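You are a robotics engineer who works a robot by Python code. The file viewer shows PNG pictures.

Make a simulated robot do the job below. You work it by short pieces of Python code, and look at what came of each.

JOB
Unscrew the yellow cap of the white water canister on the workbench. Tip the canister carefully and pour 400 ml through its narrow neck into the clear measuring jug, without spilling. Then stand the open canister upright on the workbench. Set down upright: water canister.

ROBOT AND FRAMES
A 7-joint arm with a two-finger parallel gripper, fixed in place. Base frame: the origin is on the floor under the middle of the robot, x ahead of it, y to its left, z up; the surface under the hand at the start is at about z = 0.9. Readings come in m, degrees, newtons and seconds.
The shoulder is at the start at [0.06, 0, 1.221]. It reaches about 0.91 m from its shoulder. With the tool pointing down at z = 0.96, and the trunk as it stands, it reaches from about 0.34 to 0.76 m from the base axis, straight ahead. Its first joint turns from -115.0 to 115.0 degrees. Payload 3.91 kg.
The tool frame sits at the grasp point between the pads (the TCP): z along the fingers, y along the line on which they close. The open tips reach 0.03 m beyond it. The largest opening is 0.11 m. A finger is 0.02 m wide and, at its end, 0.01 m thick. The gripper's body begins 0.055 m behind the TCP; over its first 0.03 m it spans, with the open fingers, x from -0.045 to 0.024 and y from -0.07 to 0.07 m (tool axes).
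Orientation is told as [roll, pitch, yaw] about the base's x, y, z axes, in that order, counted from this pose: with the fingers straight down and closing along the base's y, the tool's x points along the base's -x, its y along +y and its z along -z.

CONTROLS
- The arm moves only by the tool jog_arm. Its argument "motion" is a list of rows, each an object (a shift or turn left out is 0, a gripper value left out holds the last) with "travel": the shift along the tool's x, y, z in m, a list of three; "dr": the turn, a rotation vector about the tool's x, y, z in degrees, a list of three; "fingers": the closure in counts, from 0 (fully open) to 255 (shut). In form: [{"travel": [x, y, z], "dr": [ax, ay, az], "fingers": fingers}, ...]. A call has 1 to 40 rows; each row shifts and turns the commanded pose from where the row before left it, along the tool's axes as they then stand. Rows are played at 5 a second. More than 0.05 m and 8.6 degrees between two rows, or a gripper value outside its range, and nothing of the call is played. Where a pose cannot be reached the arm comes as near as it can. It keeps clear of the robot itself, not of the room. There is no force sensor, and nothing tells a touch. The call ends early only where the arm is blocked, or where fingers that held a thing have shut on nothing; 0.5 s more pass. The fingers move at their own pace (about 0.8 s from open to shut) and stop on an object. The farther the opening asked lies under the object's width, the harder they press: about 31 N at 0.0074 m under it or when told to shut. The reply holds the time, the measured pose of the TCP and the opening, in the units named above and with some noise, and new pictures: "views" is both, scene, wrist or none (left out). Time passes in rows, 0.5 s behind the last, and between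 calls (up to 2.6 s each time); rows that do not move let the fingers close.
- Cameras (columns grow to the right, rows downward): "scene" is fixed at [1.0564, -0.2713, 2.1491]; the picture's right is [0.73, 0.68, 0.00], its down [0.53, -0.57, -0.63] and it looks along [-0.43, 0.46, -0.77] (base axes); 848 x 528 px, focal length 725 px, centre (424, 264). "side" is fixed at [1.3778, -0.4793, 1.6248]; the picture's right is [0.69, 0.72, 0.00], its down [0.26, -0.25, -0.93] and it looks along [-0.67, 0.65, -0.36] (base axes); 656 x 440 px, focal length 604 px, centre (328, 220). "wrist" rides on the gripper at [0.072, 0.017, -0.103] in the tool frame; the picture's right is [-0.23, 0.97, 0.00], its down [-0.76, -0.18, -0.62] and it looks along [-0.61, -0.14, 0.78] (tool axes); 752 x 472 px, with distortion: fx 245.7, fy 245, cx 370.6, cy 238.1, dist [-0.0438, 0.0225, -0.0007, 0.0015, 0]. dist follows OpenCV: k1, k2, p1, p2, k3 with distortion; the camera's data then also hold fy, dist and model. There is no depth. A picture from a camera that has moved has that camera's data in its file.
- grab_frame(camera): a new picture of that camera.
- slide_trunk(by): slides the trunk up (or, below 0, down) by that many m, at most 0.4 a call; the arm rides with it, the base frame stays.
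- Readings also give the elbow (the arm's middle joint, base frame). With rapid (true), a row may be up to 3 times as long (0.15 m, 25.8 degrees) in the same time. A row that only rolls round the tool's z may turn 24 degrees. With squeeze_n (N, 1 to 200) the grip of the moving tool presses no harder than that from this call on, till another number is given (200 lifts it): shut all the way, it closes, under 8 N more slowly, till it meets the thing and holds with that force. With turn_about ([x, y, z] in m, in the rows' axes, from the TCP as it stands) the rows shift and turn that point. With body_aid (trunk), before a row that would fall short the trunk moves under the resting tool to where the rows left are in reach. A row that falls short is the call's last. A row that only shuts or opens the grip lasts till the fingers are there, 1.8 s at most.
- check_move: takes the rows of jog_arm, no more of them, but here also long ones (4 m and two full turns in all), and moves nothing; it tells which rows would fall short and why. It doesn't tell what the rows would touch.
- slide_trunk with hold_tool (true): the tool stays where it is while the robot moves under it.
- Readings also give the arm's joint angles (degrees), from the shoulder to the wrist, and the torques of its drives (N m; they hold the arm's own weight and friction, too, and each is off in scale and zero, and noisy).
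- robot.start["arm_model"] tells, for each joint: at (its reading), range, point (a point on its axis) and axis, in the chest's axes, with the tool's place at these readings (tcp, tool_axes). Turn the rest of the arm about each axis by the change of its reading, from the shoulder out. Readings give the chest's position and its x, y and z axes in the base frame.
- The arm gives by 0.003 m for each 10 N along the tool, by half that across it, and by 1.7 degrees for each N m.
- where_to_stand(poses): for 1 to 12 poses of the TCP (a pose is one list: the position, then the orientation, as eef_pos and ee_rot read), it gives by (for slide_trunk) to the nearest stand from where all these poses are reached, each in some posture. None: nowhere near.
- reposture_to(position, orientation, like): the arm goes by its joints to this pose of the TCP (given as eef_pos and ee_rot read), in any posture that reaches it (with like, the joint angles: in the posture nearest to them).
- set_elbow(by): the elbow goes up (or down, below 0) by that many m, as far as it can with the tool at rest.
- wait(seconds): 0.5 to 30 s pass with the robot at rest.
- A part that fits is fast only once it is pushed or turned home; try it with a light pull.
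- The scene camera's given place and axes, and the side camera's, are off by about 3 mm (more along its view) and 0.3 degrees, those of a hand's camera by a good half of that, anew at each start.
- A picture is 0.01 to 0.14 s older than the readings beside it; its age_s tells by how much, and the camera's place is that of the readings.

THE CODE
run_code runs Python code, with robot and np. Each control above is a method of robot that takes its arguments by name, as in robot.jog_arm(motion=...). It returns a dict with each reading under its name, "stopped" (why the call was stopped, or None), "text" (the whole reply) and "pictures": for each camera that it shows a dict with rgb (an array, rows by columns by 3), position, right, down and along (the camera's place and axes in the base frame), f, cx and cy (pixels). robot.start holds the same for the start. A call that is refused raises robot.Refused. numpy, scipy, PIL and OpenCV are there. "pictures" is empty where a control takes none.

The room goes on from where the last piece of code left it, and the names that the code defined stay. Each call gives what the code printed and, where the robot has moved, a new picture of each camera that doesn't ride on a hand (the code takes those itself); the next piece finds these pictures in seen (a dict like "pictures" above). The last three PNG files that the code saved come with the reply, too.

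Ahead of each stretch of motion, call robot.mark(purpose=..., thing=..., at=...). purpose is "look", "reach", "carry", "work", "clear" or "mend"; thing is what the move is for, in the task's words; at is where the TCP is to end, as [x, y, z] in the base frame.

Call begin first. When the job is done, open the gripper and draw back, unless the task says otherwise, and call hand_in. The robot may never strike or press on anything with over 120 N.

Request:
begin()

```text
The code runs in /workdir/runs/start0.
t: 0.0
eef_pos: [0.2377, 0.445, 1.3847]
ee_rot: [-0.1, 0.0, -0.1]
width: 0.11
joint angles: [-71.1, 19.7, -4.3, 74.5, 1.4, 85.9, 67.0]
joint torques: [0.37, -18.11, 1.29, -6.72, 0.34, -0.08, -0.07]
elbow: [0.1148, 0.1562, 1.5715]
trunk travel left (down, up): [-0.806, 0.184]
chest position: [0.0004, 0.0004, 1.2207]
chest axes: [[1.0, 0.0002, -0.0001], [-0.0002, 1.0, -0.0001], [0.0001, 0.0001, 1.0]]
at 0 s; pictures: scene, side
```

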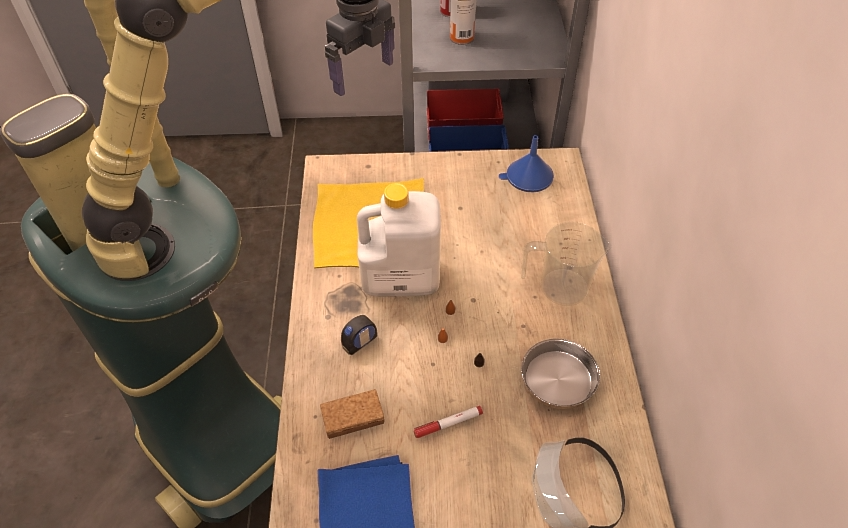

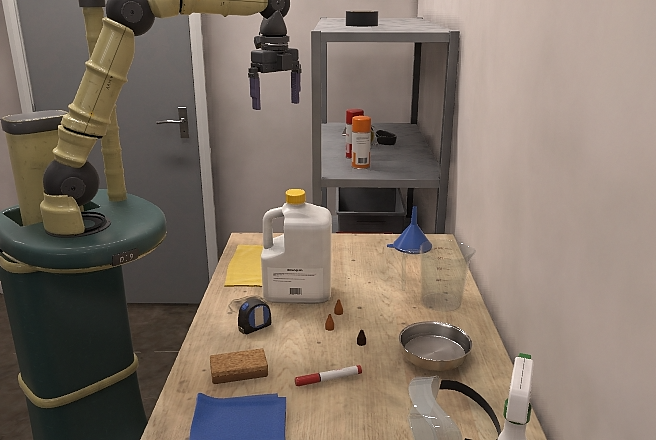

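```python
import numpy as np, cv2, json
from PIL import Image
print({k:(v if k not in('pictures',) else list(v.keys())) for k,v in robot.start.items()})
P=robot.start['pictures']
for k,v in P.items():
    print(k,{a:b for a,b in v.items() if a!='rgb'})
def crop(img,box,s,name):
    x0,y0,x1,y1=box
    c=cv2.resize(np.ascontiguousarray(img[y0:y1,x0:x1]),None,fx=s,fy=s,interpolation=cv2.INTER_CUBIC)
    Image.fromarray(c).save(name)
crop(P['scene']['rgb'],(330,160,630,320),4,'a.png')
crop(P['side']['rgb'],(230,170,490,330),5,'b.png')
w=robot.grab_frame(camera='wrist')
print(w['text'])
Image.fromarray(w['pictures']['wrist']['rgb']).save('c.png')
print({a:b for a,b in w['pictures']['wrist'].items() if a!='rgb'})
```

```text
{'stopped': None, 'text': 't: 0.0\neef_pos: [0.2377, 0.445, 1.3847]\nee_rot: [-0.1, 0.0, -0.1]\nwidth: 0.11\njoint angles: [-71.1, 19.7, -4.3, 74.5, 1.4, 85.9, 67.0]\njoint torques: [0.37, -18.11, 1.29, -6.72, 0.34, -0.08, -0.07]\nelbow: [0.1148, 0.1562, 1.5715]\ntrunk travel left (down, up): [-0.806, 0.184]\nchest position: [0.0004, 0.0004, 1.2207]\nchest axes: [[1.0, 0.0002, -0.0001], [-0.0002, 1.0, -0.0001], [0.0001, 0.0001, 1.0]]', 't': 0.0, 'eef_pos': [0.2377, 0.445, 1.3847], 'ee_rot': [-0.1, 0.0, -0.1], 'width': 0.11, 'joint angles': [-71.1, 19.7, -4.3, 74.5, 1.4, 85.9, 67.0], 'joint torques': [0.37, -18.11, 1.29, -6.72, 0.34, -0.08, -0.07], 'elbow': [0.1148, 0.1562, 1.5715], 'trunk travel left (down, up)': [-0.806, 0.184], 'chest position': [0.0004, 0.0004, 1.2207], 'chest axes': [[1.0, 0.0002, -0.0001], [-0.0002, 1.0, -0.0001], [0.0001, 0.0001, 1.0]], 'pictures': ['scene', 'wrist', 'side'], 'arm_model': {'at': [-71.14, 19.66, -4.27, 74.48, 1.43, 85.91, 67.02], 'range': [[-112.0, 112.0], [-18.0, 155.0], [-147.0, 147.0], [2.0, 147.0], [-164.0, 164.0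], [-115.0, 115.0], [-172.0, 172.0]], 'point': [[0.0599, -0.0001, -0.0998], [0.0599, -0.0002, 0.0002], [0.0725, 0.0369, 0.11], [0.1161, 0.1559, 0.3535], [0.1551, 0.2503, 0.3838], [0.2376, 0.4448, 0.3688], [0.2376, 0.4448, 0.2988]], 'axis': [[0.0001, 0.0001, -1.0], [-0.9463, 0.3232, -0.0001], [0.1086, 0.3183, 0.9418], [-0.921, 0.3887, -0.0251], [0.3895, 0.9183, -0.0711], [-0.9206, 0.3904, -0.0002], [0.0003, 0.0001, -1.0]], 'slides': [False, False, False, False, False, False, False], 'tcp': [0.2376, 0.4448, 0.1638], 'tool_axes': [[-1.0, -0.0001, -0.0003], [-0.0001, 1.0, 0.0001], [0.0003, 0.0001, -1.0]]}}
scene {'position': array([ 1.0564, -0.2713,  2.1491]), 'right': array([0.7315, 0.6818, 0.    ]), 'down': array([ 0.5271, -0.5655, -0.6344]), 'along': array([-0.4325,  0.464 , -0.773 ]), 'f': 725.3, 'cx': 424.0, 'cy': 264.0, 'age_s': 0.042}
wrist {'position': array([0.1649, 0.4632, 1.487 ]), 'right': array([ 2.273e-01,  9.738e-01, -9.000e-04]), 'down': array([ 0.7619, -0.1771,  0.623 ]), 'along': array([ 0.6066, -0.1424, -0.7822]), 'f': 245.7, 'cx': 370.6, 'cy': 238.1, 'fy': 245.0, 'dist': array([-0.0438,  0.0225, -0.0007,  0.0015,  0.    ]), 'model': 'radial', 'age_s': 0.038}
side {'position': array([ 1.3778, -0.4793,  1.6248]), 'right': array([0.6941, 0.7198, 0.    ]), 'down': array([ 0.2611, -0.2518, -0.9319]), 'along': array([-0.6708,  0.6469, -0.3628]), 'f': 604.4, 'cx': 328.0, 'cy': 220.0, 'age_s': 0.051}
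taken
{'position': array([0.1649, 0.4632, 1.487 ]), 'right': array([ 2.273e-01,  9.738e-01, -9.000e-04]), 'down': array([ 0.7619, -0.1771,  0.623 ]), 'along': array([ 0.6066, -0.1424, -0.7822]), 'f': 245.7, 'cx': 370.6, 'cy': 238.1, 'fy': 245.0, 'dist': array([-0.0438,  0.0225, -0.0007,  0.0015,  0.    ]), 'model': 'radial', 'age_s': 0.038}
at 0 s; pictures: a.png, b.png, c.png
```

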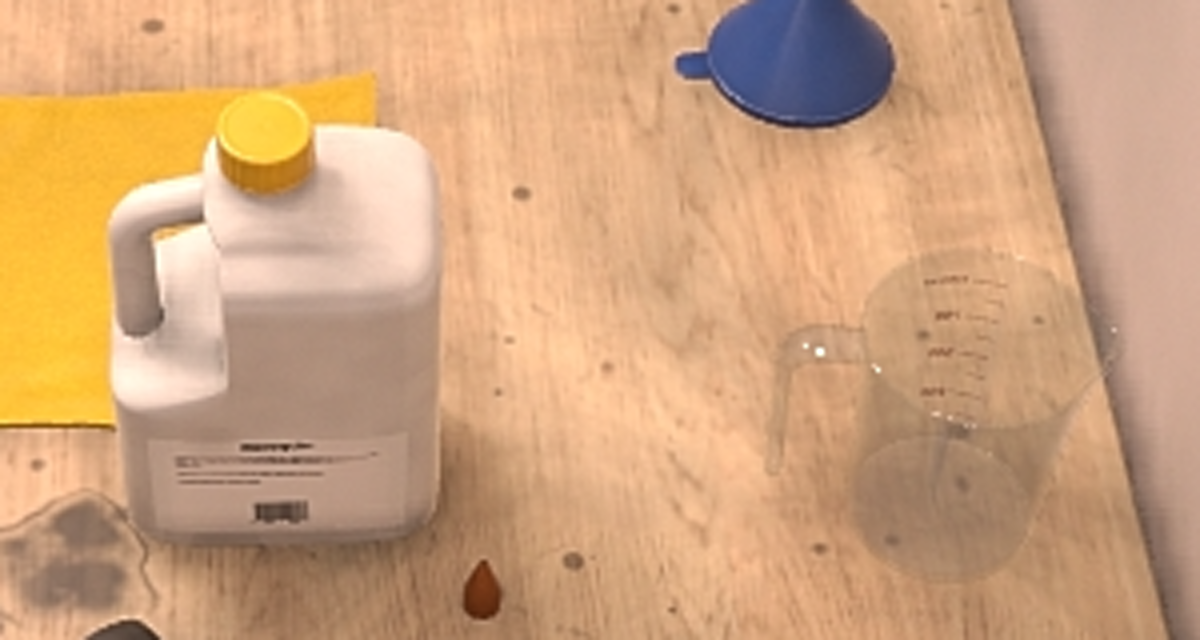

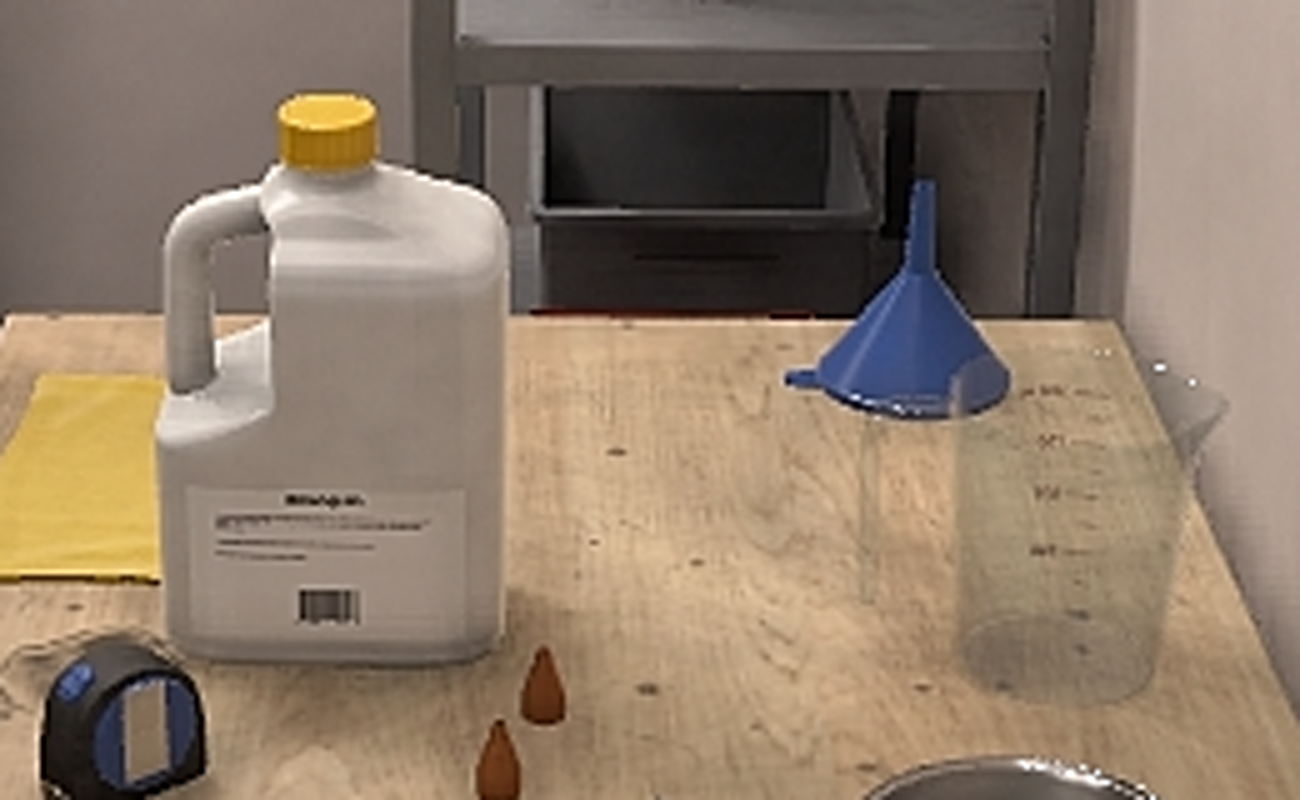

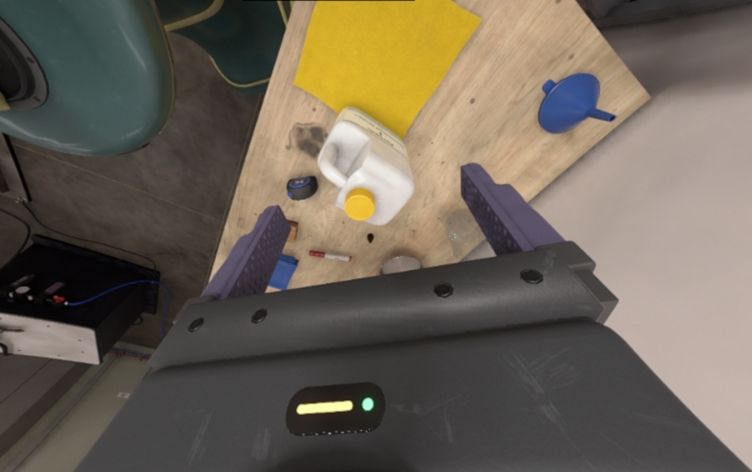

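```python
from scipy.spatial.transform import Rotation as Rot
from scipy.optimize import least_squares
def grab(cam,n=1):
    acc=None
    for i in range(n):
        p=robot.grab_frame(camera=cam)['pictures'][cam]
        acc=p['rgb'].astype(np.float32) if acc is None else acc+p['rgb']
    p=dict(p); p['f32']=acc/n; p['rgb']=np.clip(acc/n+0.5,0,255).astype(np.uint8); return p
def ray(c,u,v):
    if 'dist' in c:
        K=np.array([[c['f'],0,c['cx']],[0,c['fy'],c['cy']],[0,0,1]])
        x,y=cv2.undistortPointsIter(np.array([[[u,v]]],float),K,np.array(c['dist']),None,None,(3,100,1e-9))[0,0]
    else:
        x,y=(u-c['cx'])/c['f'],(v-c['cy'])/c['f']
    d=x*c['right']+y*c['down']+c['along']; return np.array(c['position']),d/np.linalg.norm(d)
def proj(c,X):
    X=np.atleast_2d(X)-c['position']
    Y=np.stack([X@c['right'],X@c['down'],X@c['along']],1)
    if 'dist' in c:
        K=np.array([[c['f'],0,c['cx']],[0,c['fy'],c['cy']],[0,0,1]])
        return cv2.projectPoints(Y,np.zeros(3),np.zeros(3),K,np.array(c['dist']))[0][:,0]
    return np.stack([c['cx']+c['f']*Y[:,0]/Y[:,2],c['cy']+c['f']*Y[:,1]/Y[:,2]],1)
def onz(c,u,v,z):
    o,d=ray(c,u,v); return o+d*(z-o[2])/d[2]
def tri(*obs):
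    A=np.zeros((3,3));b=np.zeros(3);R=[]
    for c,u,v in obs:
        o,d=ray(c,u,v);M=np.eye(3)-np.outer(d,d);A+=M;b+=M@o;R.append((o,M))
    X=np.linalg.solve(A,b); return X,[round(float(np.linalg.norm(M@(X-o))),4) for o,M in R]
np.set_printoptions(precision=4,suppress=True,linewidth=150)
S0=grab('scene',8);D0=grab('side',8);W0=grab('wrist',8)
def gcrop(img,box,s,name,step=10,pts=None,gain=None):
    x0,y0,x1,y1=box
    src=np.ascontiguousarray(img[y0:y1,x0:x1]).astype(np.float32)
    if gain:
        m=src.mean((0,1)); src=(src-m)*gain+128
    c=np.clip(cv2.resize(src,None,fx=s,fy=s,interpolation=cv2.INTER_CUBIC),0,255).astype(np.uint8)
    if step:
      for x in range((x0//step+1)*step,x1,step):
        X=int((x-x0+.5)*s); cv2.line(c,(X,0),(X,8),(0,255,255),1); cv2.putText(c,str(x),(X-12,20),0,0.4,(0,255,255),1)
      for y in range((y0//step+1)*step,y1,step):
        Y=int((y-y0+.5)*s); cv2.line(c,(0,Y),(8,Y),(0,255,255),1); cv2.putText(c,str(y),(10,Y+4),0,0.4,(0,255,255),1)
    if pts is not None:
        for p in pts:
            cv2.circle(c,(int(round((p[0]-x0+.5)*s-.5)),int(round((p[1]-y0+.5)*s-.5))),1,(255,0,0),-1)
    if name: Image.fromarray(c).save(name)
    return c
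gcrop(S0['rgb'],(340,170,470,310),8,'a.png')
gcrop(D0['rgb'],(240,180,360,315),8,'b.png')
gcrop(W0['rgb'],(300,95,440,240),8,'c.png');
```

```text
at 0 s; pictures: a.png, b.png, c.png
```

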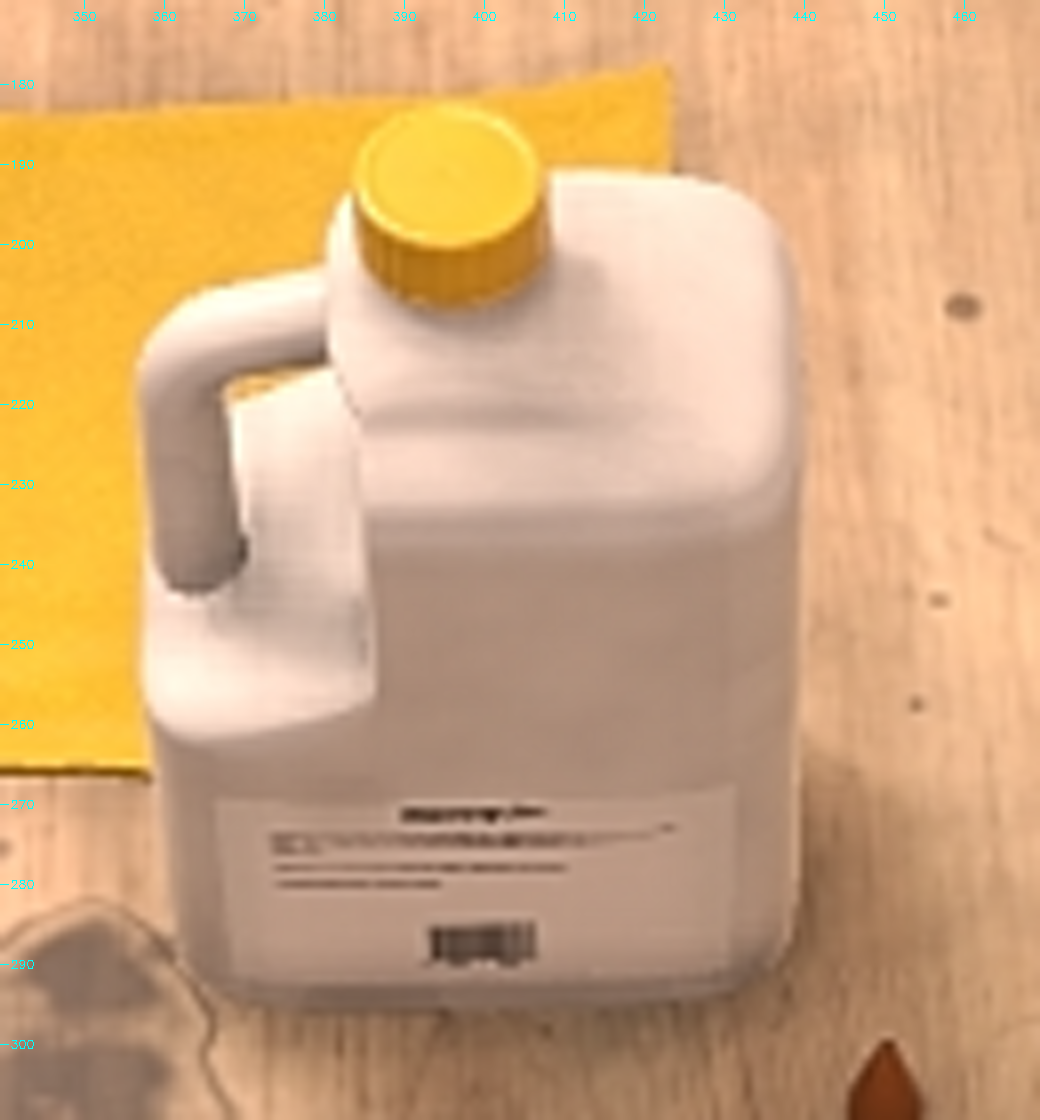

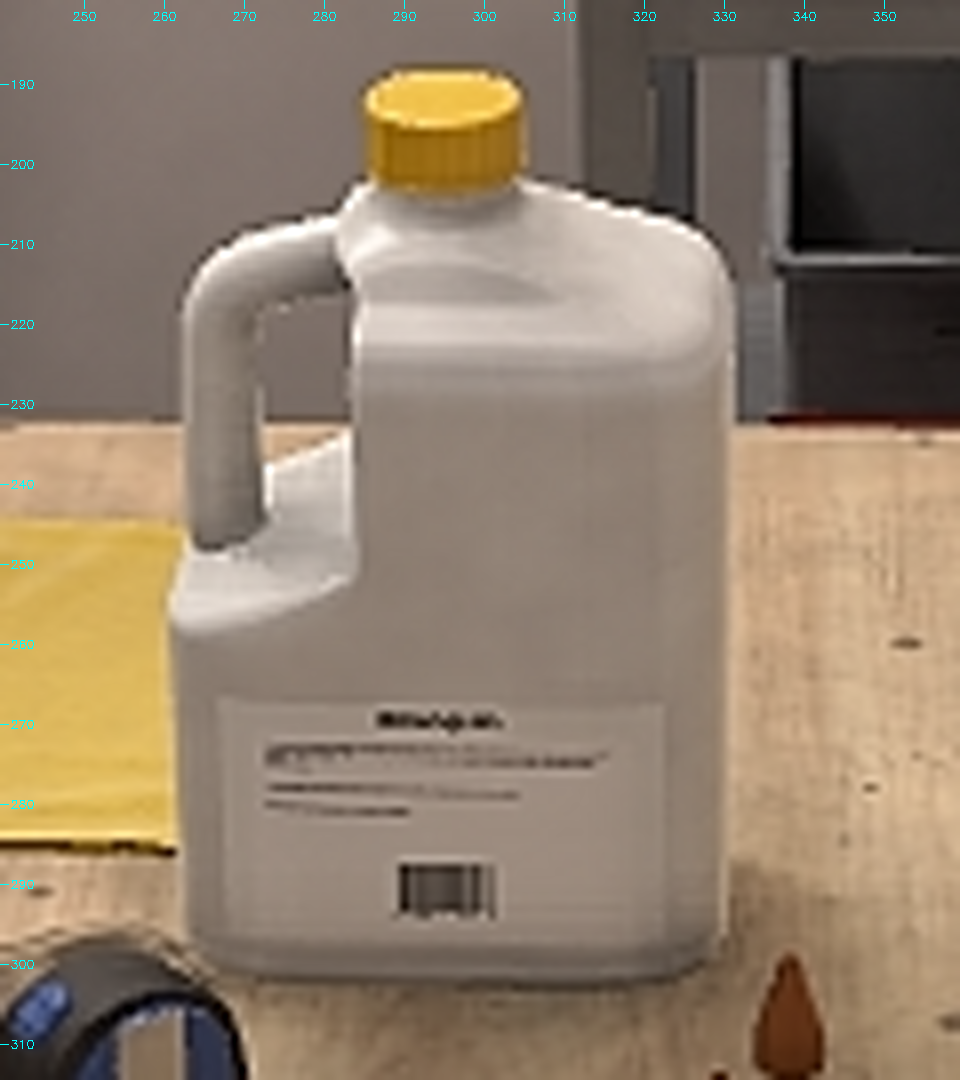

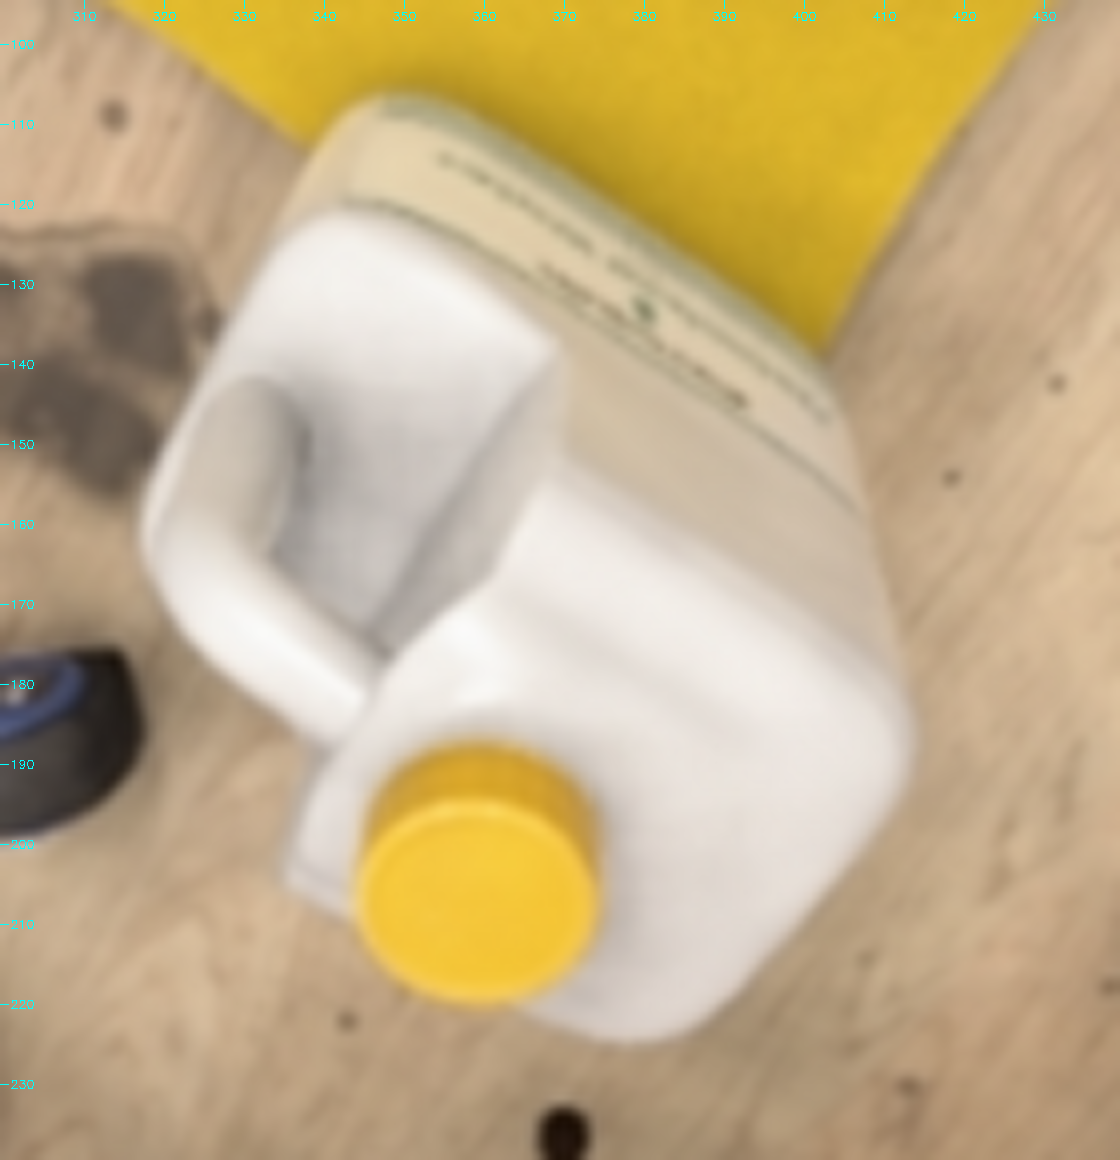

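```python
print('cap top',tri((S0,395.7,191.3),(D0,295,191.8),(W0,359.2,207.2)))
print('cap top SD',tri((S0,395.7,191.3),(D0,295,191.8)))
print('knot1',tri((S0,459.7,207.8),(D0,352.8,259.8)))
print('knot2',tri((S0,456.8,244.4),(D0,348.3,277.9),(W0,431.6,142.4)))
print('knot3',tri((S0,454,257.5),(W0,418.4,154)))
print('barcode',tri((S0,399.8,287.4),(D0,295.2,290.7)))
print('label TL',tri((S0,366.3,269.2),(D0,266.8,266.8)))
print('label TR',tri((S0,431.5,267.6),(D0,322.4,267.4)))
print('handle bottom',tri((S0,364.5,239.5),(D0,268,245.5),(W0,331,148.5)))
gcrop(S0['rgb'],(510,210,620,315),10,'a.png',gain=2.5)
gcrop(D0['rgb'],(390,225,490,320),10,'b.png',gain=2.5)
gcrop(W0['rgb'],(270,20,660,300),3,'c.png',step=20);
```

```text
cap top (array([0.349 , 0.4051, 1.1712]), [0.0039, 0.0022, 0.0027])
cap top SD (array([0.3435, 0.4117, 1.1663]), [0.0018, 0.0018])
knot1 (array([0.2927, 0.67  , 0.8876]), [0.0027, 0.0027])
knot2 (array([0.374 , 0.5648, 0.8988]), [0.0064, 0.003, 0.004])
knot3 (array([0.3945, 0.5308, 0.9041]), [0.0046, 0.0046])
barcode (array([0.3778, 0.3775, 0.9278]), [0.0027, 0.0027])
label TL (array([0.3301, 0.3302, 0.9918]), [0.0028, 0.0028])
label TR (array([0.4249, 0.4248, 0.9914]), [0.0028, 0.0028])
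handle bottom (array([0.2967, 0.3598, 1.0302]), [0.0044, 0.0022, 0.0031])
at 0 s; pictures: a.png, b.png, c.png
```

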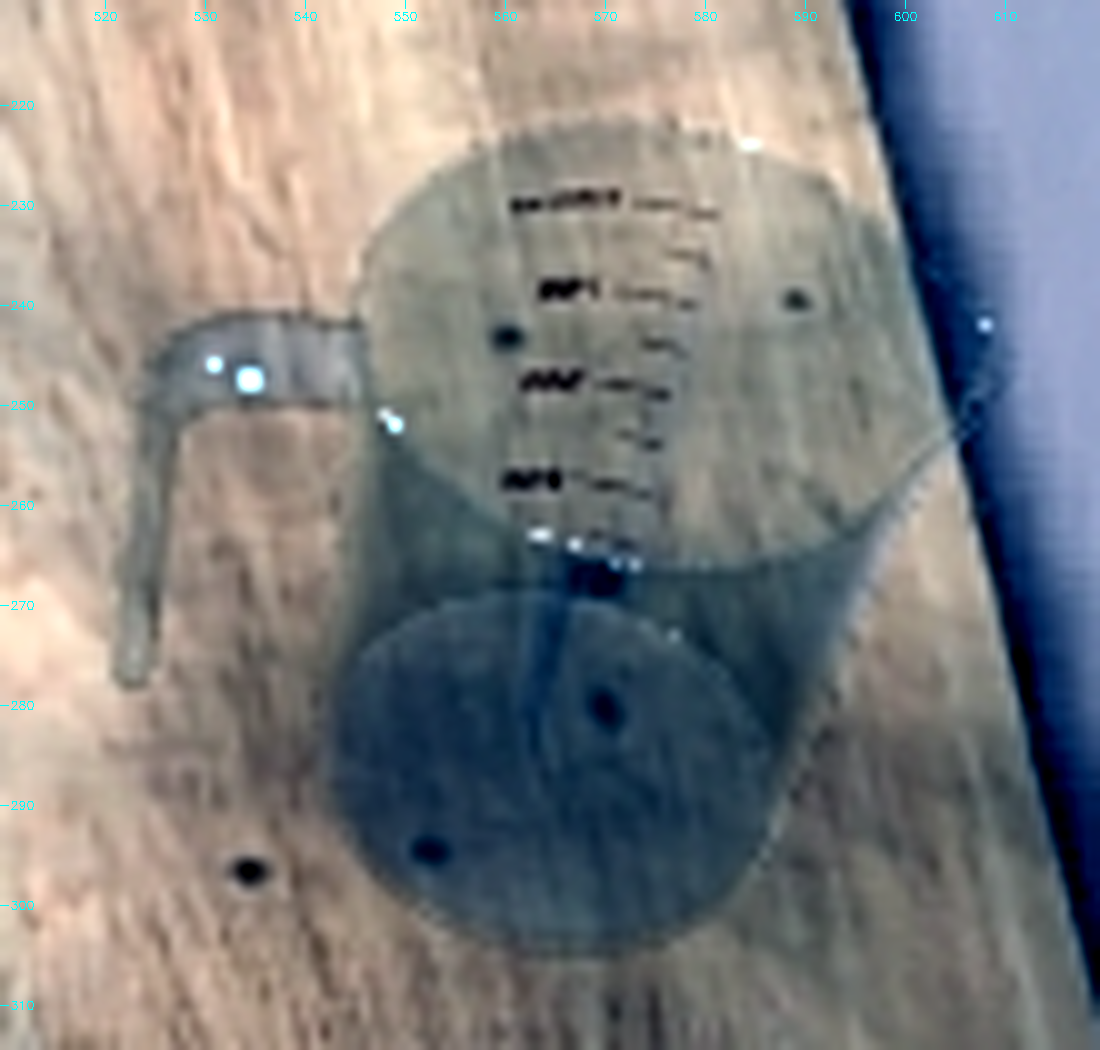

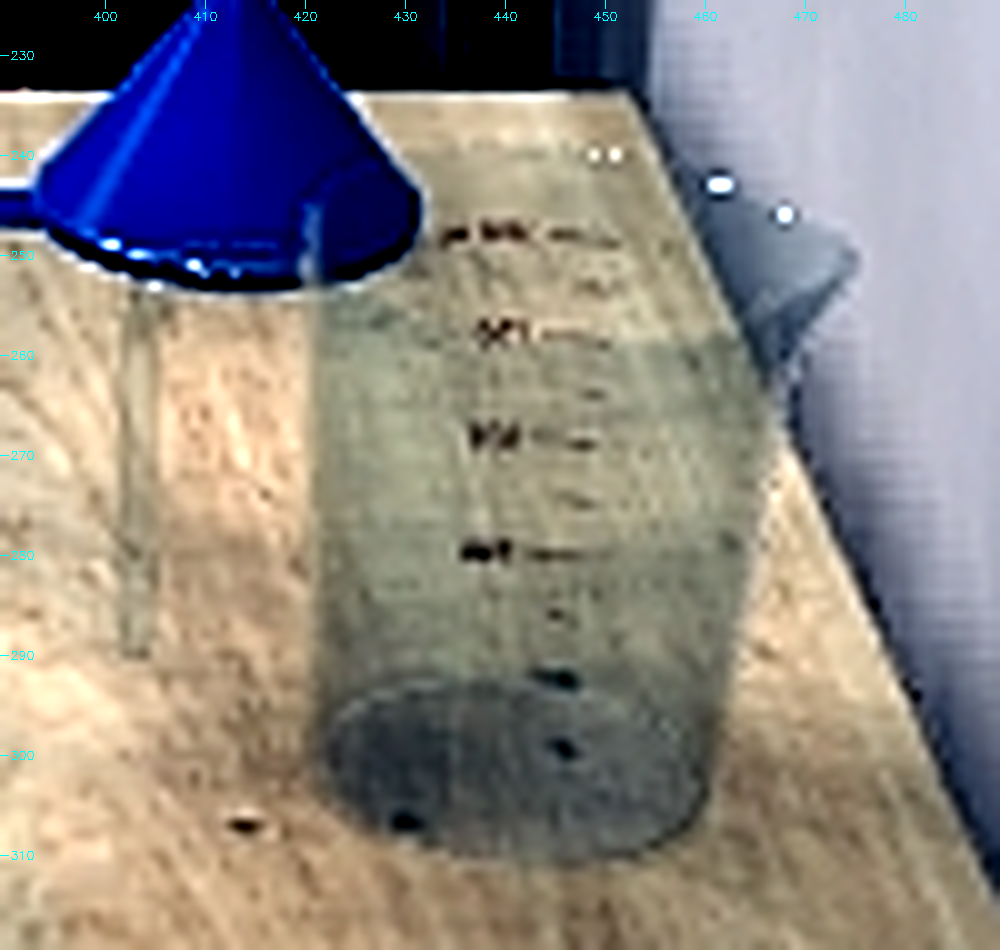

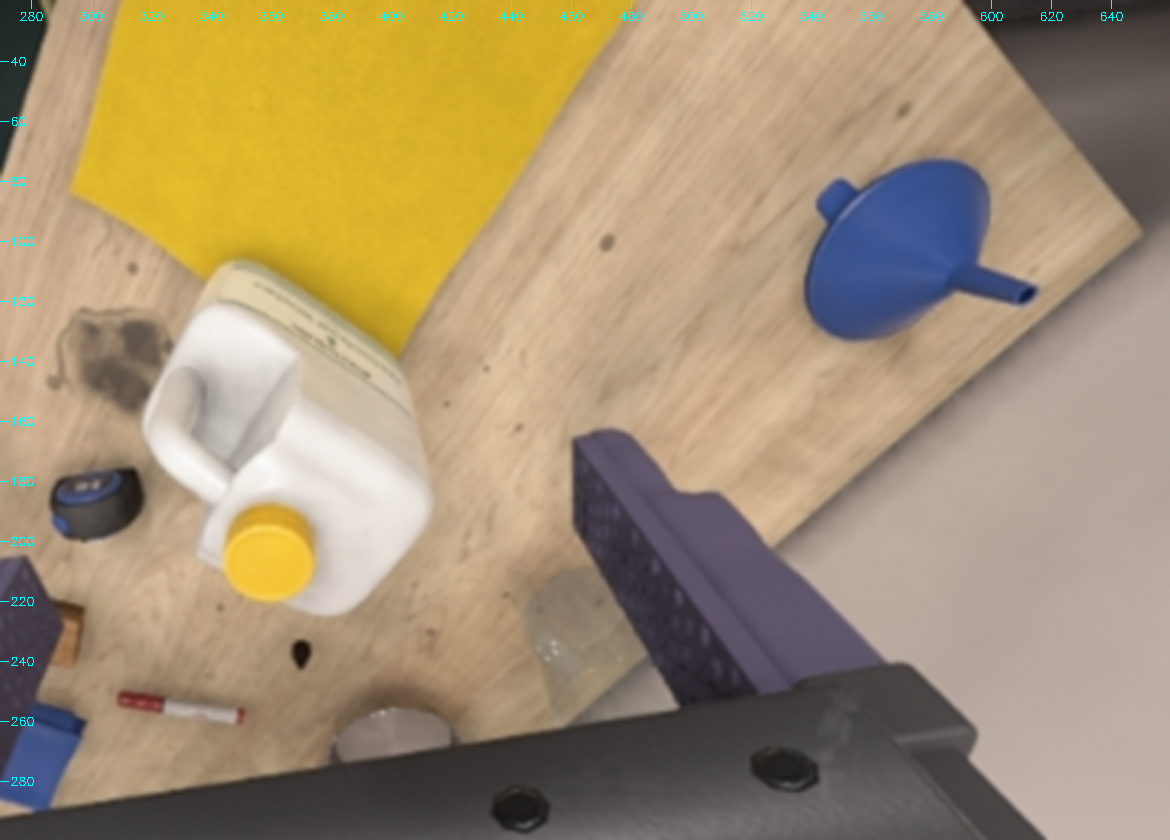

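```python
gcrop(S0['rgb'],(290,120,620,450),4,'a.png',step=20)
gcrop(D0['rgb'],(190,190,500,400),4,'b.png',step=20)
a=gcrop(S0['rgb'],(315,10,405,100),8,None)
b=gcrop(D0['rgb'],(230,35,320,125),8,None)
Image.fromarray(np.hstack([a,b])).save('c.png')
```

```text
at 0 s; pictures: a.png, b.png, c.png
```

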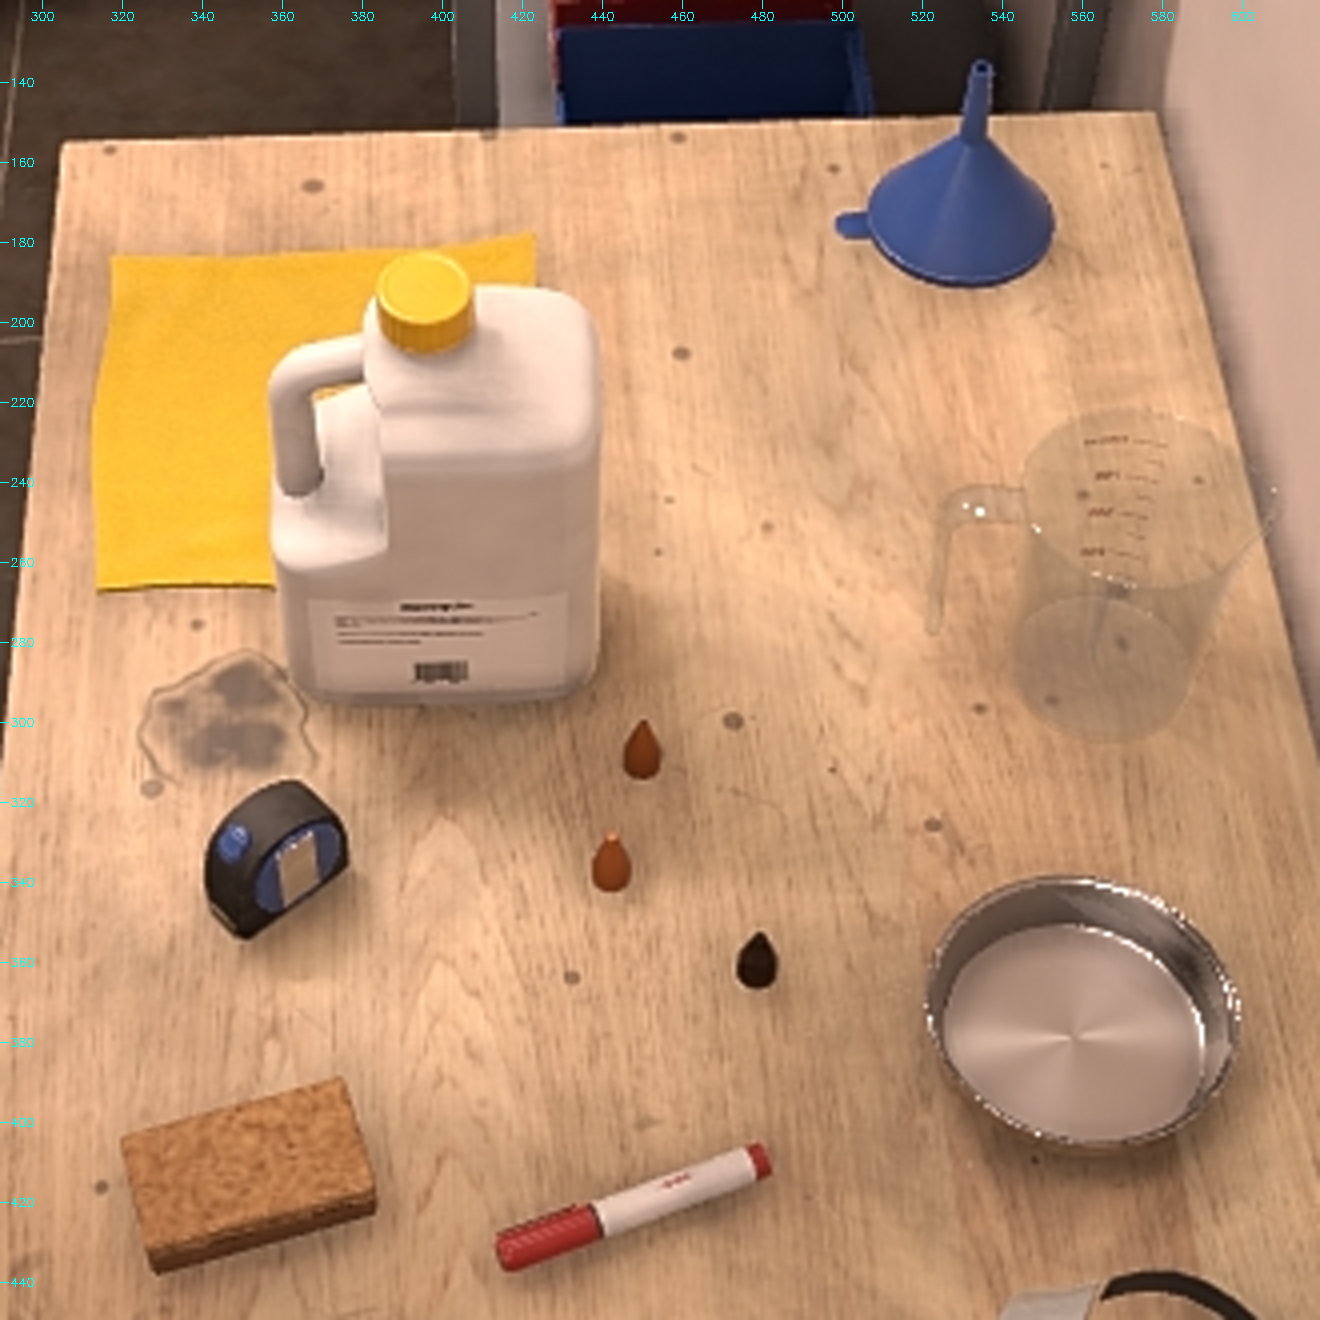

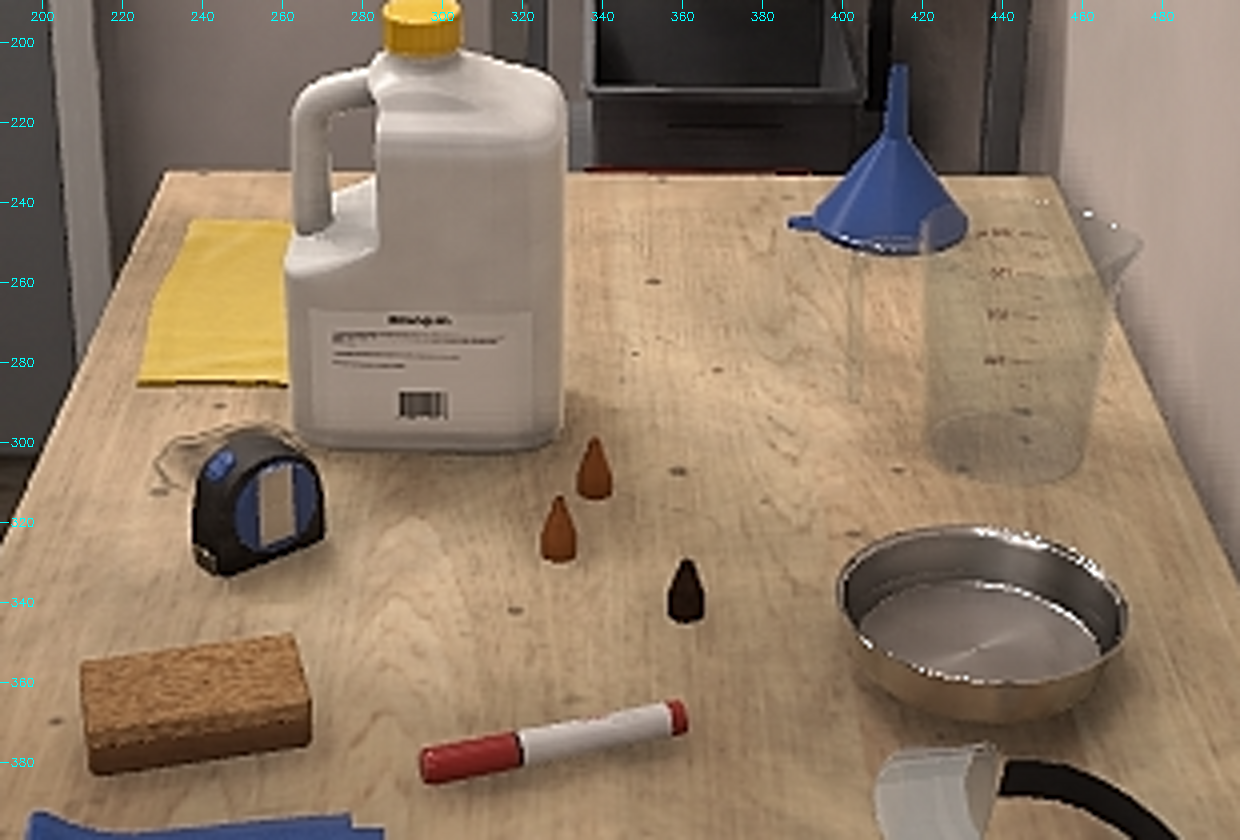

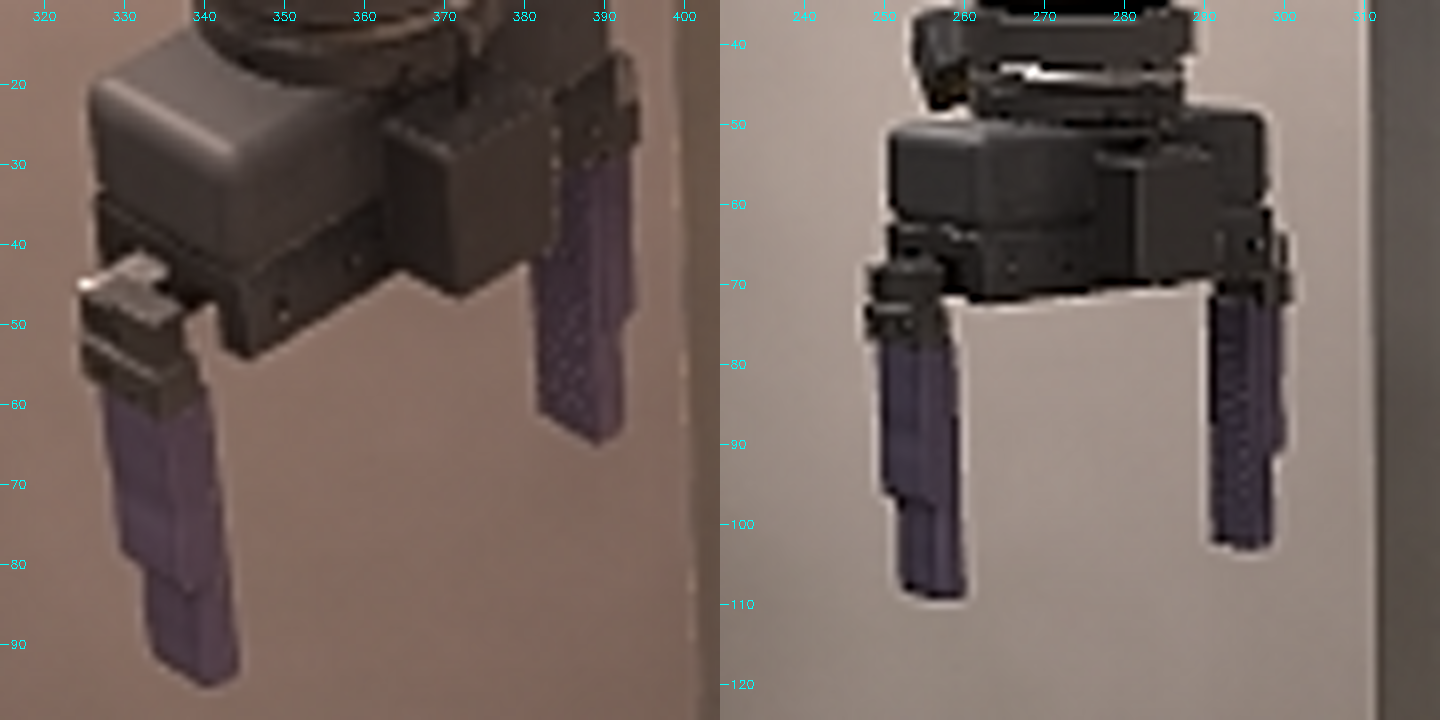

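```python
def dark(c,u,v,r=3):
    g=c['f32'].mean(2); ui,vi=int(round(u)),int(round(v))
    p=g[vi-r:vi+r+1,ui-r:ui+r+1]; bg=np.percentile(g[vi-r-2:vi+r+3,ui-r-2:ui+r+3],60)
    w=np.clip(bg-p-0.35*(bg-p.min()),0,None); yy,xx=np.mgrid[-r:r+1,-r:r+1]
    return (ui+(w*xx).sum()/w.sum(),vi+(w*yy).sum()/w.sum())
cams={'S':S0,'D':D0,'W0':W0}
knots=[dict(S=(459.7,207.8),D=(352.8,259.8),W0=(471.8,100.3)),
dict(S=(456.8,244.4),D=(348.3,277.9),W0=(431.6,142.4)),
dict(S=(454,257.5),W0=(418.4,154)),
dict(S=(481.4,251.2),D=(369,282),W0=(442.5,162)),
dict(S=(338.8,275.6),D=(244.4,290.8),W0=(313.7,109)),
dict(S=(327.4,316.6),D=(229.4,312.4),W0=(287.6,146.8)),
dict(S=(472.7,299.6),D=(359,307.2)),
dict(S=(432.4,363.8),D=(318.3,342),W0=(342.8,222.1)),
dict(S=(534.4,296.6),D=(414,307),W0=(438.4,217.8)),
dict(S=(314.8,416.3),D=(203.5,369.7)),
dict(S=(497.8,161.6),W0=(571,56)),
dict(S=(522.8,325.7),D=(402.6,322.7),W0=(413,230.4)),
]
pts=[]
for k in knots: pts.append(({c:dark(cams[c],*uv) for c,uv in k.items()},'table'))
pts.append((dict(S=(578.7,147.4),D=(452.4,233.7),W0=(650.3,97)),'table'))
pts.append((dict(S=(305,155.2),D=(230.6,232.4)),'table'))
pts.append((dict(S=(535,136.2),D=(414.3,206),W0=(611.6,117.6)),None))
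pts.append((dict(S=(395.7,191.3),D=(295,191.8),W0=(359.2,207.2)),None))
T0=np.array([0.2376,0.4448,1.3846])
for nm,off in (('far inner -x',[-.01,.055,-.03]),('far inner +x',[.01,.055,-.03]),('near outer +x',[.01,-.065,-.03]),('near inner +x',[.01,-.055,-.03]),('near outer -x',[-.01,-.065,-.03])):
    print(nm,proj(S0,T0+off),proj(D0,T0+off),proj(W0,T0+off))
known=[('S',T0+[0,.06,-.03],(387.3,62)),('S',T0+[0,-.06,-.03],(338.8,92.3)),('D',T0+[0,.06,-.03],(294.7,102.5)),('D',T0+[0,-.06,-.03],(256.2,108.6))]
for c,X,uv in known: print(c,proj(cams[c],X),uv)
def corr(c,p):
    c=dict(c); B=np.stack([c['right'],c['down'],c['along']],1)
    U,_,Vt=np.linalg.svd(B);B=U@Vt
    B2=B@Rot.from_rotvec(p[3:6]).as_matrix()
    c['position']=np.array(c['position'])+B@p[:3]; c['right'],c['down'],c['along']=B2.T; return c
def BA():
    X0=[tri(*[(cams[c],*uv) for c,uv in o.items()])[0] for o,t in pts]
    def res(x):
        cc={k:corr(v,x[0:6] if k[0]=='S' else x[6:12] if k[0]=='D' else x[12:18]) for k,v in cams.items()}
        sg=np.array([.002,.002,.004,.0035,.0035,.0035])
        r=list(x[0:6]/sg)+list(x[6:12]/sg)+list(x[12:18]/sg/0.6)
        for i,(o,t) in enumerate(pts):
            X=x[19+3*i:22+3*i]
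            for c,uv in o.items(): r+=list((proj(cc[c],X)[0]-uv)/0.35)
            if t=='table': r.append((X[2]-x[18])/0.0003)
        for c,X,uv in known: r+=list((proj(cc[c],X)[0]-uv)/1.0)
        return np.array(r)
    s=least_squares(res,np.r_[np.zeros(18),0.9,np.ravel(X0)],loss='soft_l1',x_scale=0.003)
    cov=np.linalg.inv(s.jac.T@s.jac); sd=np.sqrt(np.diag(cov))
    print('cost',s.cost,len(s.fun),'max',np.abs(s.fun).max()); print(s.x[:18].reshape(3,6),'table',s.x[18],sd[18])
    return s.x,sd
x,sd=BA(); print(np.c_[x[19:].reshape(-1,3),sd[19:].reshape(-1,3)])
CS,CD,CW=x[:6],x[6:12],x[12:18]
S=corr(S0,CS);D=corr(D0,CD);W=corr(W0,CW);ZT=x[18]
```

```text
far inner -x [[380.0963  62.8916]] [[290.3607 101.3468]] [[460.1302 164.5917]]
far inner +x [[387.8371  67.3604]] [[295.6545 102.397 ]] [[460.442  195.4767]]
near outer +x [[339.3761  97.5879]] [[256.9011 108.8656]] [[278.8587 231.1613]]
near inner +x [[343.5768  94.9677]] [[260.2926 108.2995]] [[292.3918 228.4674]]
near outer -x [[331.6261  92.7188]] [[251.6838 107.6974]] [[264.6494 206.52  ]]
S [[385.8853  63.9222]] (387.3, 62)
S [[337.592   93.8415]] (338.8, 92.3)
D [[294.5219 101.6169]] (294.7, 102.5)
D [[255.9777 107.9977]] (256.2, 108.6)
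cost 14.317427144708265 126 max 2.3160346502187883
[[ 0.0006 -0.0005 -0.0016 -0.0036 -0.0036  0.0037]
 [-0.0003  0.0004  0.002   0.0016 -0.0003 -0.0011]
 [ 0.0006  0.0004 -0.0009  0.0007  0.0015  0.0016]] table 0.8986209901644466 0.0018895115427524766
[[ 0.3034  0.6546  0.8986  0.0016  0.0019  0.0019]
 [ 0.3723  0.5624  0.8986  0.0017  0.002   0.0019]
 [ 0.3947  0.5297  0.8986  0.0015  0.0018  0.0019]
 [ 0.4277  0.5855  0.8986  0.0015  0.0019  0.0019]
 [ 0.2423  0.3192  0.8986  0.0016  0.0014  0.0019]
 [ 0.3051  0.2305  0.8986  0.0016  0.0016  0.0019]
 [ 0.5022  0.4693  0.8986  0.0016  0.0018  0.0019]
 [ 0.5456  0.2933  0.8986  0.0015  0.0016  0.0019]
 [ 0.5935  0.5659  0.8987  0.0016  0.002   0.0019]
 [ 0.4597  0.0562  0.8986  0.0017  0.0015  0.0019]
 [ 0.2684  0.8398  0.8986  0.0017  0.0024  0.0019]
 [ 0.6224  0.4889  0.8987  0.0016  0.0019  0.0019]
 [ 0.385   1.0201  0.8986  0.0018  0.0031  0.0019]
 [-0.1074  0.526   0.8986  0.0026  0.0021  0.0019]
 [ 0.3567  0.8529  1.0252  0.0016  0.0024  0.0018]
 [ 0.3488  0.4036  1.1708  0.0013  0.0012  0.0013]]
at 0 s; pictures: none, as the robot has not moved
```

```python
cap=x[-3:].copy()
TL=tri((S,366.3,269.2),(D,266.8,266.8));TR=tri((S,431.5,267.6),(D,322.4,267.4));print(TL,TR)
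d=onz(S,431.5,267.6,0.995)-onz(S,366.3,269.2,0.995);print('yaw',np.degrees(np.arctan2(d[1],d[0])))
d=onz(S,431,291.3,0.915)-onz(S,369,292.4,0.915);print('yaw',np.degrees(np.arctan2(d[1],d[0])))
yaw=np.radians(45); A=np.array([np.cos(yaw),np.sin(yaw),0]);Bv=np.array([-np.sin(yaw),np.cos(yaw),0]);Z=np.array([0,0,1.])
O=np.array([cap[0],cap[1],ZT])
def loc(X): X=X-O; return np.array([X@A,X@Bv,X[2]])
def onb(c,u,v,b=0):
    o,d=ray(c,u,v); t=(b-(o-O)@Bv)/(d@Bv); return loc(o+t*d)
print(loc(TL[0]),loc(TR[0]))
for nm,uv in dict(hL=(262.6,230),hR=(272,230),hLtop=(262.4,220),hbot=(268,246),htop=(278,207.5),hunder=(278,217),front=(331,230),frontb=(330,290),backb=(262.7,290),capL=(285,195),capR=(305,195),capbot=(295,200.3),sh=(320,208.5)).items(): print('D',nm,onb(D,*uv))
for nm,uv in dict(hL=(357.5,228),hR=(369,228),hbot=(364.5,239.5),front=(439.5,225),capL=(383.7,193),capR=(407.9,193),capbot=(396,199)).items(): print('S',nm,onb(S,*uv))
for nm,uv in dict(notch=(284,235),notchb=(284,252),shoulder=(300,226),step=(265,258.5)).items(): print('D',nm,onb(D,*uv,b=-0.045))
print('notch corner far',tri((W,369,138),(D,283.5,234)), loc(tri((W,369,138),(D,283.5,234))[0]))
print('notch corner near',loc(tri((S,386.3,256),(D,284.3,251.7))[0]))
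print('base near',loc(onz(S,400,295.5,ZT)),loc(onz(D,297,302,ZT)),'far',loc(onz(W,378,121.5,ZT+0.008)))
# jug
for nm,uv in dict(L=(542.3,285),R=(588.4,287),T=(563,268.5),B=(567,305.5)).items(): print('S base',nm,onz(S,*uv,ZT+0.002))
for nm,uv in dict(L=(421.4,300.5),R=(460.4,302),T=(440,292.3),B=(443,311.3)).items(): print('D base',nm,onz(D,*uv,ZT+0.002))
print('spout',tri((S,610,245),(D,475.3,250.3)))
print('handle end',tri((S,522.7,277),(D,403,289.7)))
```

```text
(array([0.3363, 0.3217, 0.9986]), [0.0001, 0.0001]) (array([0.4313, 0.4145, 0.9991]), [0.0002, 0.0002])
yaw 44.52061162535787
yaw 44.0024148892389
[-0.0668 -0.0491  0.1   ] [ 0.066  -0.0506  0.1005]
D hL [-0.08    0.      0.1747]
D hR [-0.0572 -0.      0.1748]
D hLtop [-0.0795  0.      0.2006]
D hbot [-0.0684  0.      0.1326]
D htop [-0.041   0.      0.2328]
D hunder [-0.0417  0.      0.2086]
D front [0.0853 0.     0.1761]
D frontb [0.0833 0.     0.0136]
D backb [-0.086   0.      0.0118]
D capL [-0.0236  0.      0.2644]
D capR [0.0237 0.     0.2647]
D capbot [-0.0002  0.      0.2513]
D sh [0.059  0.     0.2311]
S hL [-0.0803  0.      0.1714]
S hR [-0.0573  0.      0.1704]
S hbot [-0.0687  0.      0.1359]
S front [0.0842 0.     0.1731]
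S capL [-0.0231 -0.      0.2682]
S capR [ 0.0228 -0.      0.2663]
S capbot [-0.0004 -0.      0.251 ]
D notch [-0.0242 -0.045   0.1808]
D notchb [-0.0253 -0.045   0.1372]
D shoulder [ 0.0137 -0.045   0.2038]
D step [-0.071  -0.045   0.1198]
notch corner far (array([0.2862, 0.4262, 1.0395]), [0.0073, 0.0073]) [-0.0283  0.0603  0.1409]
notch corner near [-0.0242 -0.0489  0.1397]
base near [-0.0011 -0.044   0.    ] [ 0.0027 -0.0388  0.    ] far [-0.0031  0.0688  0.008 ]
S base L [0.5873 0.6007 0.9006]
S base R [0.6638 0.6639 0.9006]
S base T [0.593  0.6685 0.9006]
S base B [0.6589 0.5923 0.9006]
D base L [0.5875 0.602  0.9006]
D base R [0.6585 0.6651 0.9006]
D base T [0.5936 0.6701 0.9006]
D base B [0.6561 0.5969 0.9006]
spout (array([0.6795, 0.675 , 1.043 ]), [0.0003, 0.0003])
handle end (array([0.5545, 0.5691, 0.93  ]), [0.0, 0.0])
at 0 s; pictures: none, as the robot has not moved
```

```python
def rrect(hl,hw,r,a0=None,n=12):
    P=[]
    for sx,sy,t0 in((1,1,0),(-1,1,90),(-1,-1,180),(1,-1,270)):
        for t in np.radians(np.linspace(t0,t0+90,n)): P.append([sx*(hl-r)+r*np.cos(t),sy*(hw-r)+r*np.sin(t)])
    P=np.array(P+[P[0]]); Q=[]
    for p,q in zip(P[:-1],P[1:]):
        m=max(1,int(np.linalg.norm(q-p)/0.003)); Q+=[p+(q-p)*i/m for i in range(m)]
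    Q=np.array(Q)
    if a0 is not None: Q[:,0]=np.maximum(Q[:,0],a0)
    return Q
def circ(c,r,n=60):
    t=np.linspace(0,2*np.pi,n,endpoint=False); return np.array(c)+r*np.c_[np.cos(t),np.sin(t),0*t]
def canmodel(hl=0.084,hw=0.05,r=0.02):
    L=[]
    for z,a0 in((0.008,None),(0.10,None),(0.205,-0.025)):
        Q=rrect(hl,hw,r,a0); L.append(np.c_[Q,np.full(len(Q),z)])
    L+= [circ([0,0,0.272],0.023,40),circ([0,0,0.251],0.023,40),circ([-0.0685,0,0.135],0.0115,20)]
    return np.vstack(L)
def Rz(d): return Rot.from_euler('z',d,degrees=True).as_matrix()
M=O+canmodel()@Rz(44.3).T
gcrop(S0['rgb'],(340,170,470,310),8,'a.png',pts=proj(S,M))
gcrop(D0['rgb'],(240,180,360,315),8,'b.png',pts=proj(D,M))
gcrop(W0['rgb'],(300,95,440,240),8,'c.png',pts=proj(W,M));
```

```text
at 0 s; pictures: a.png, b.png, c.png
```

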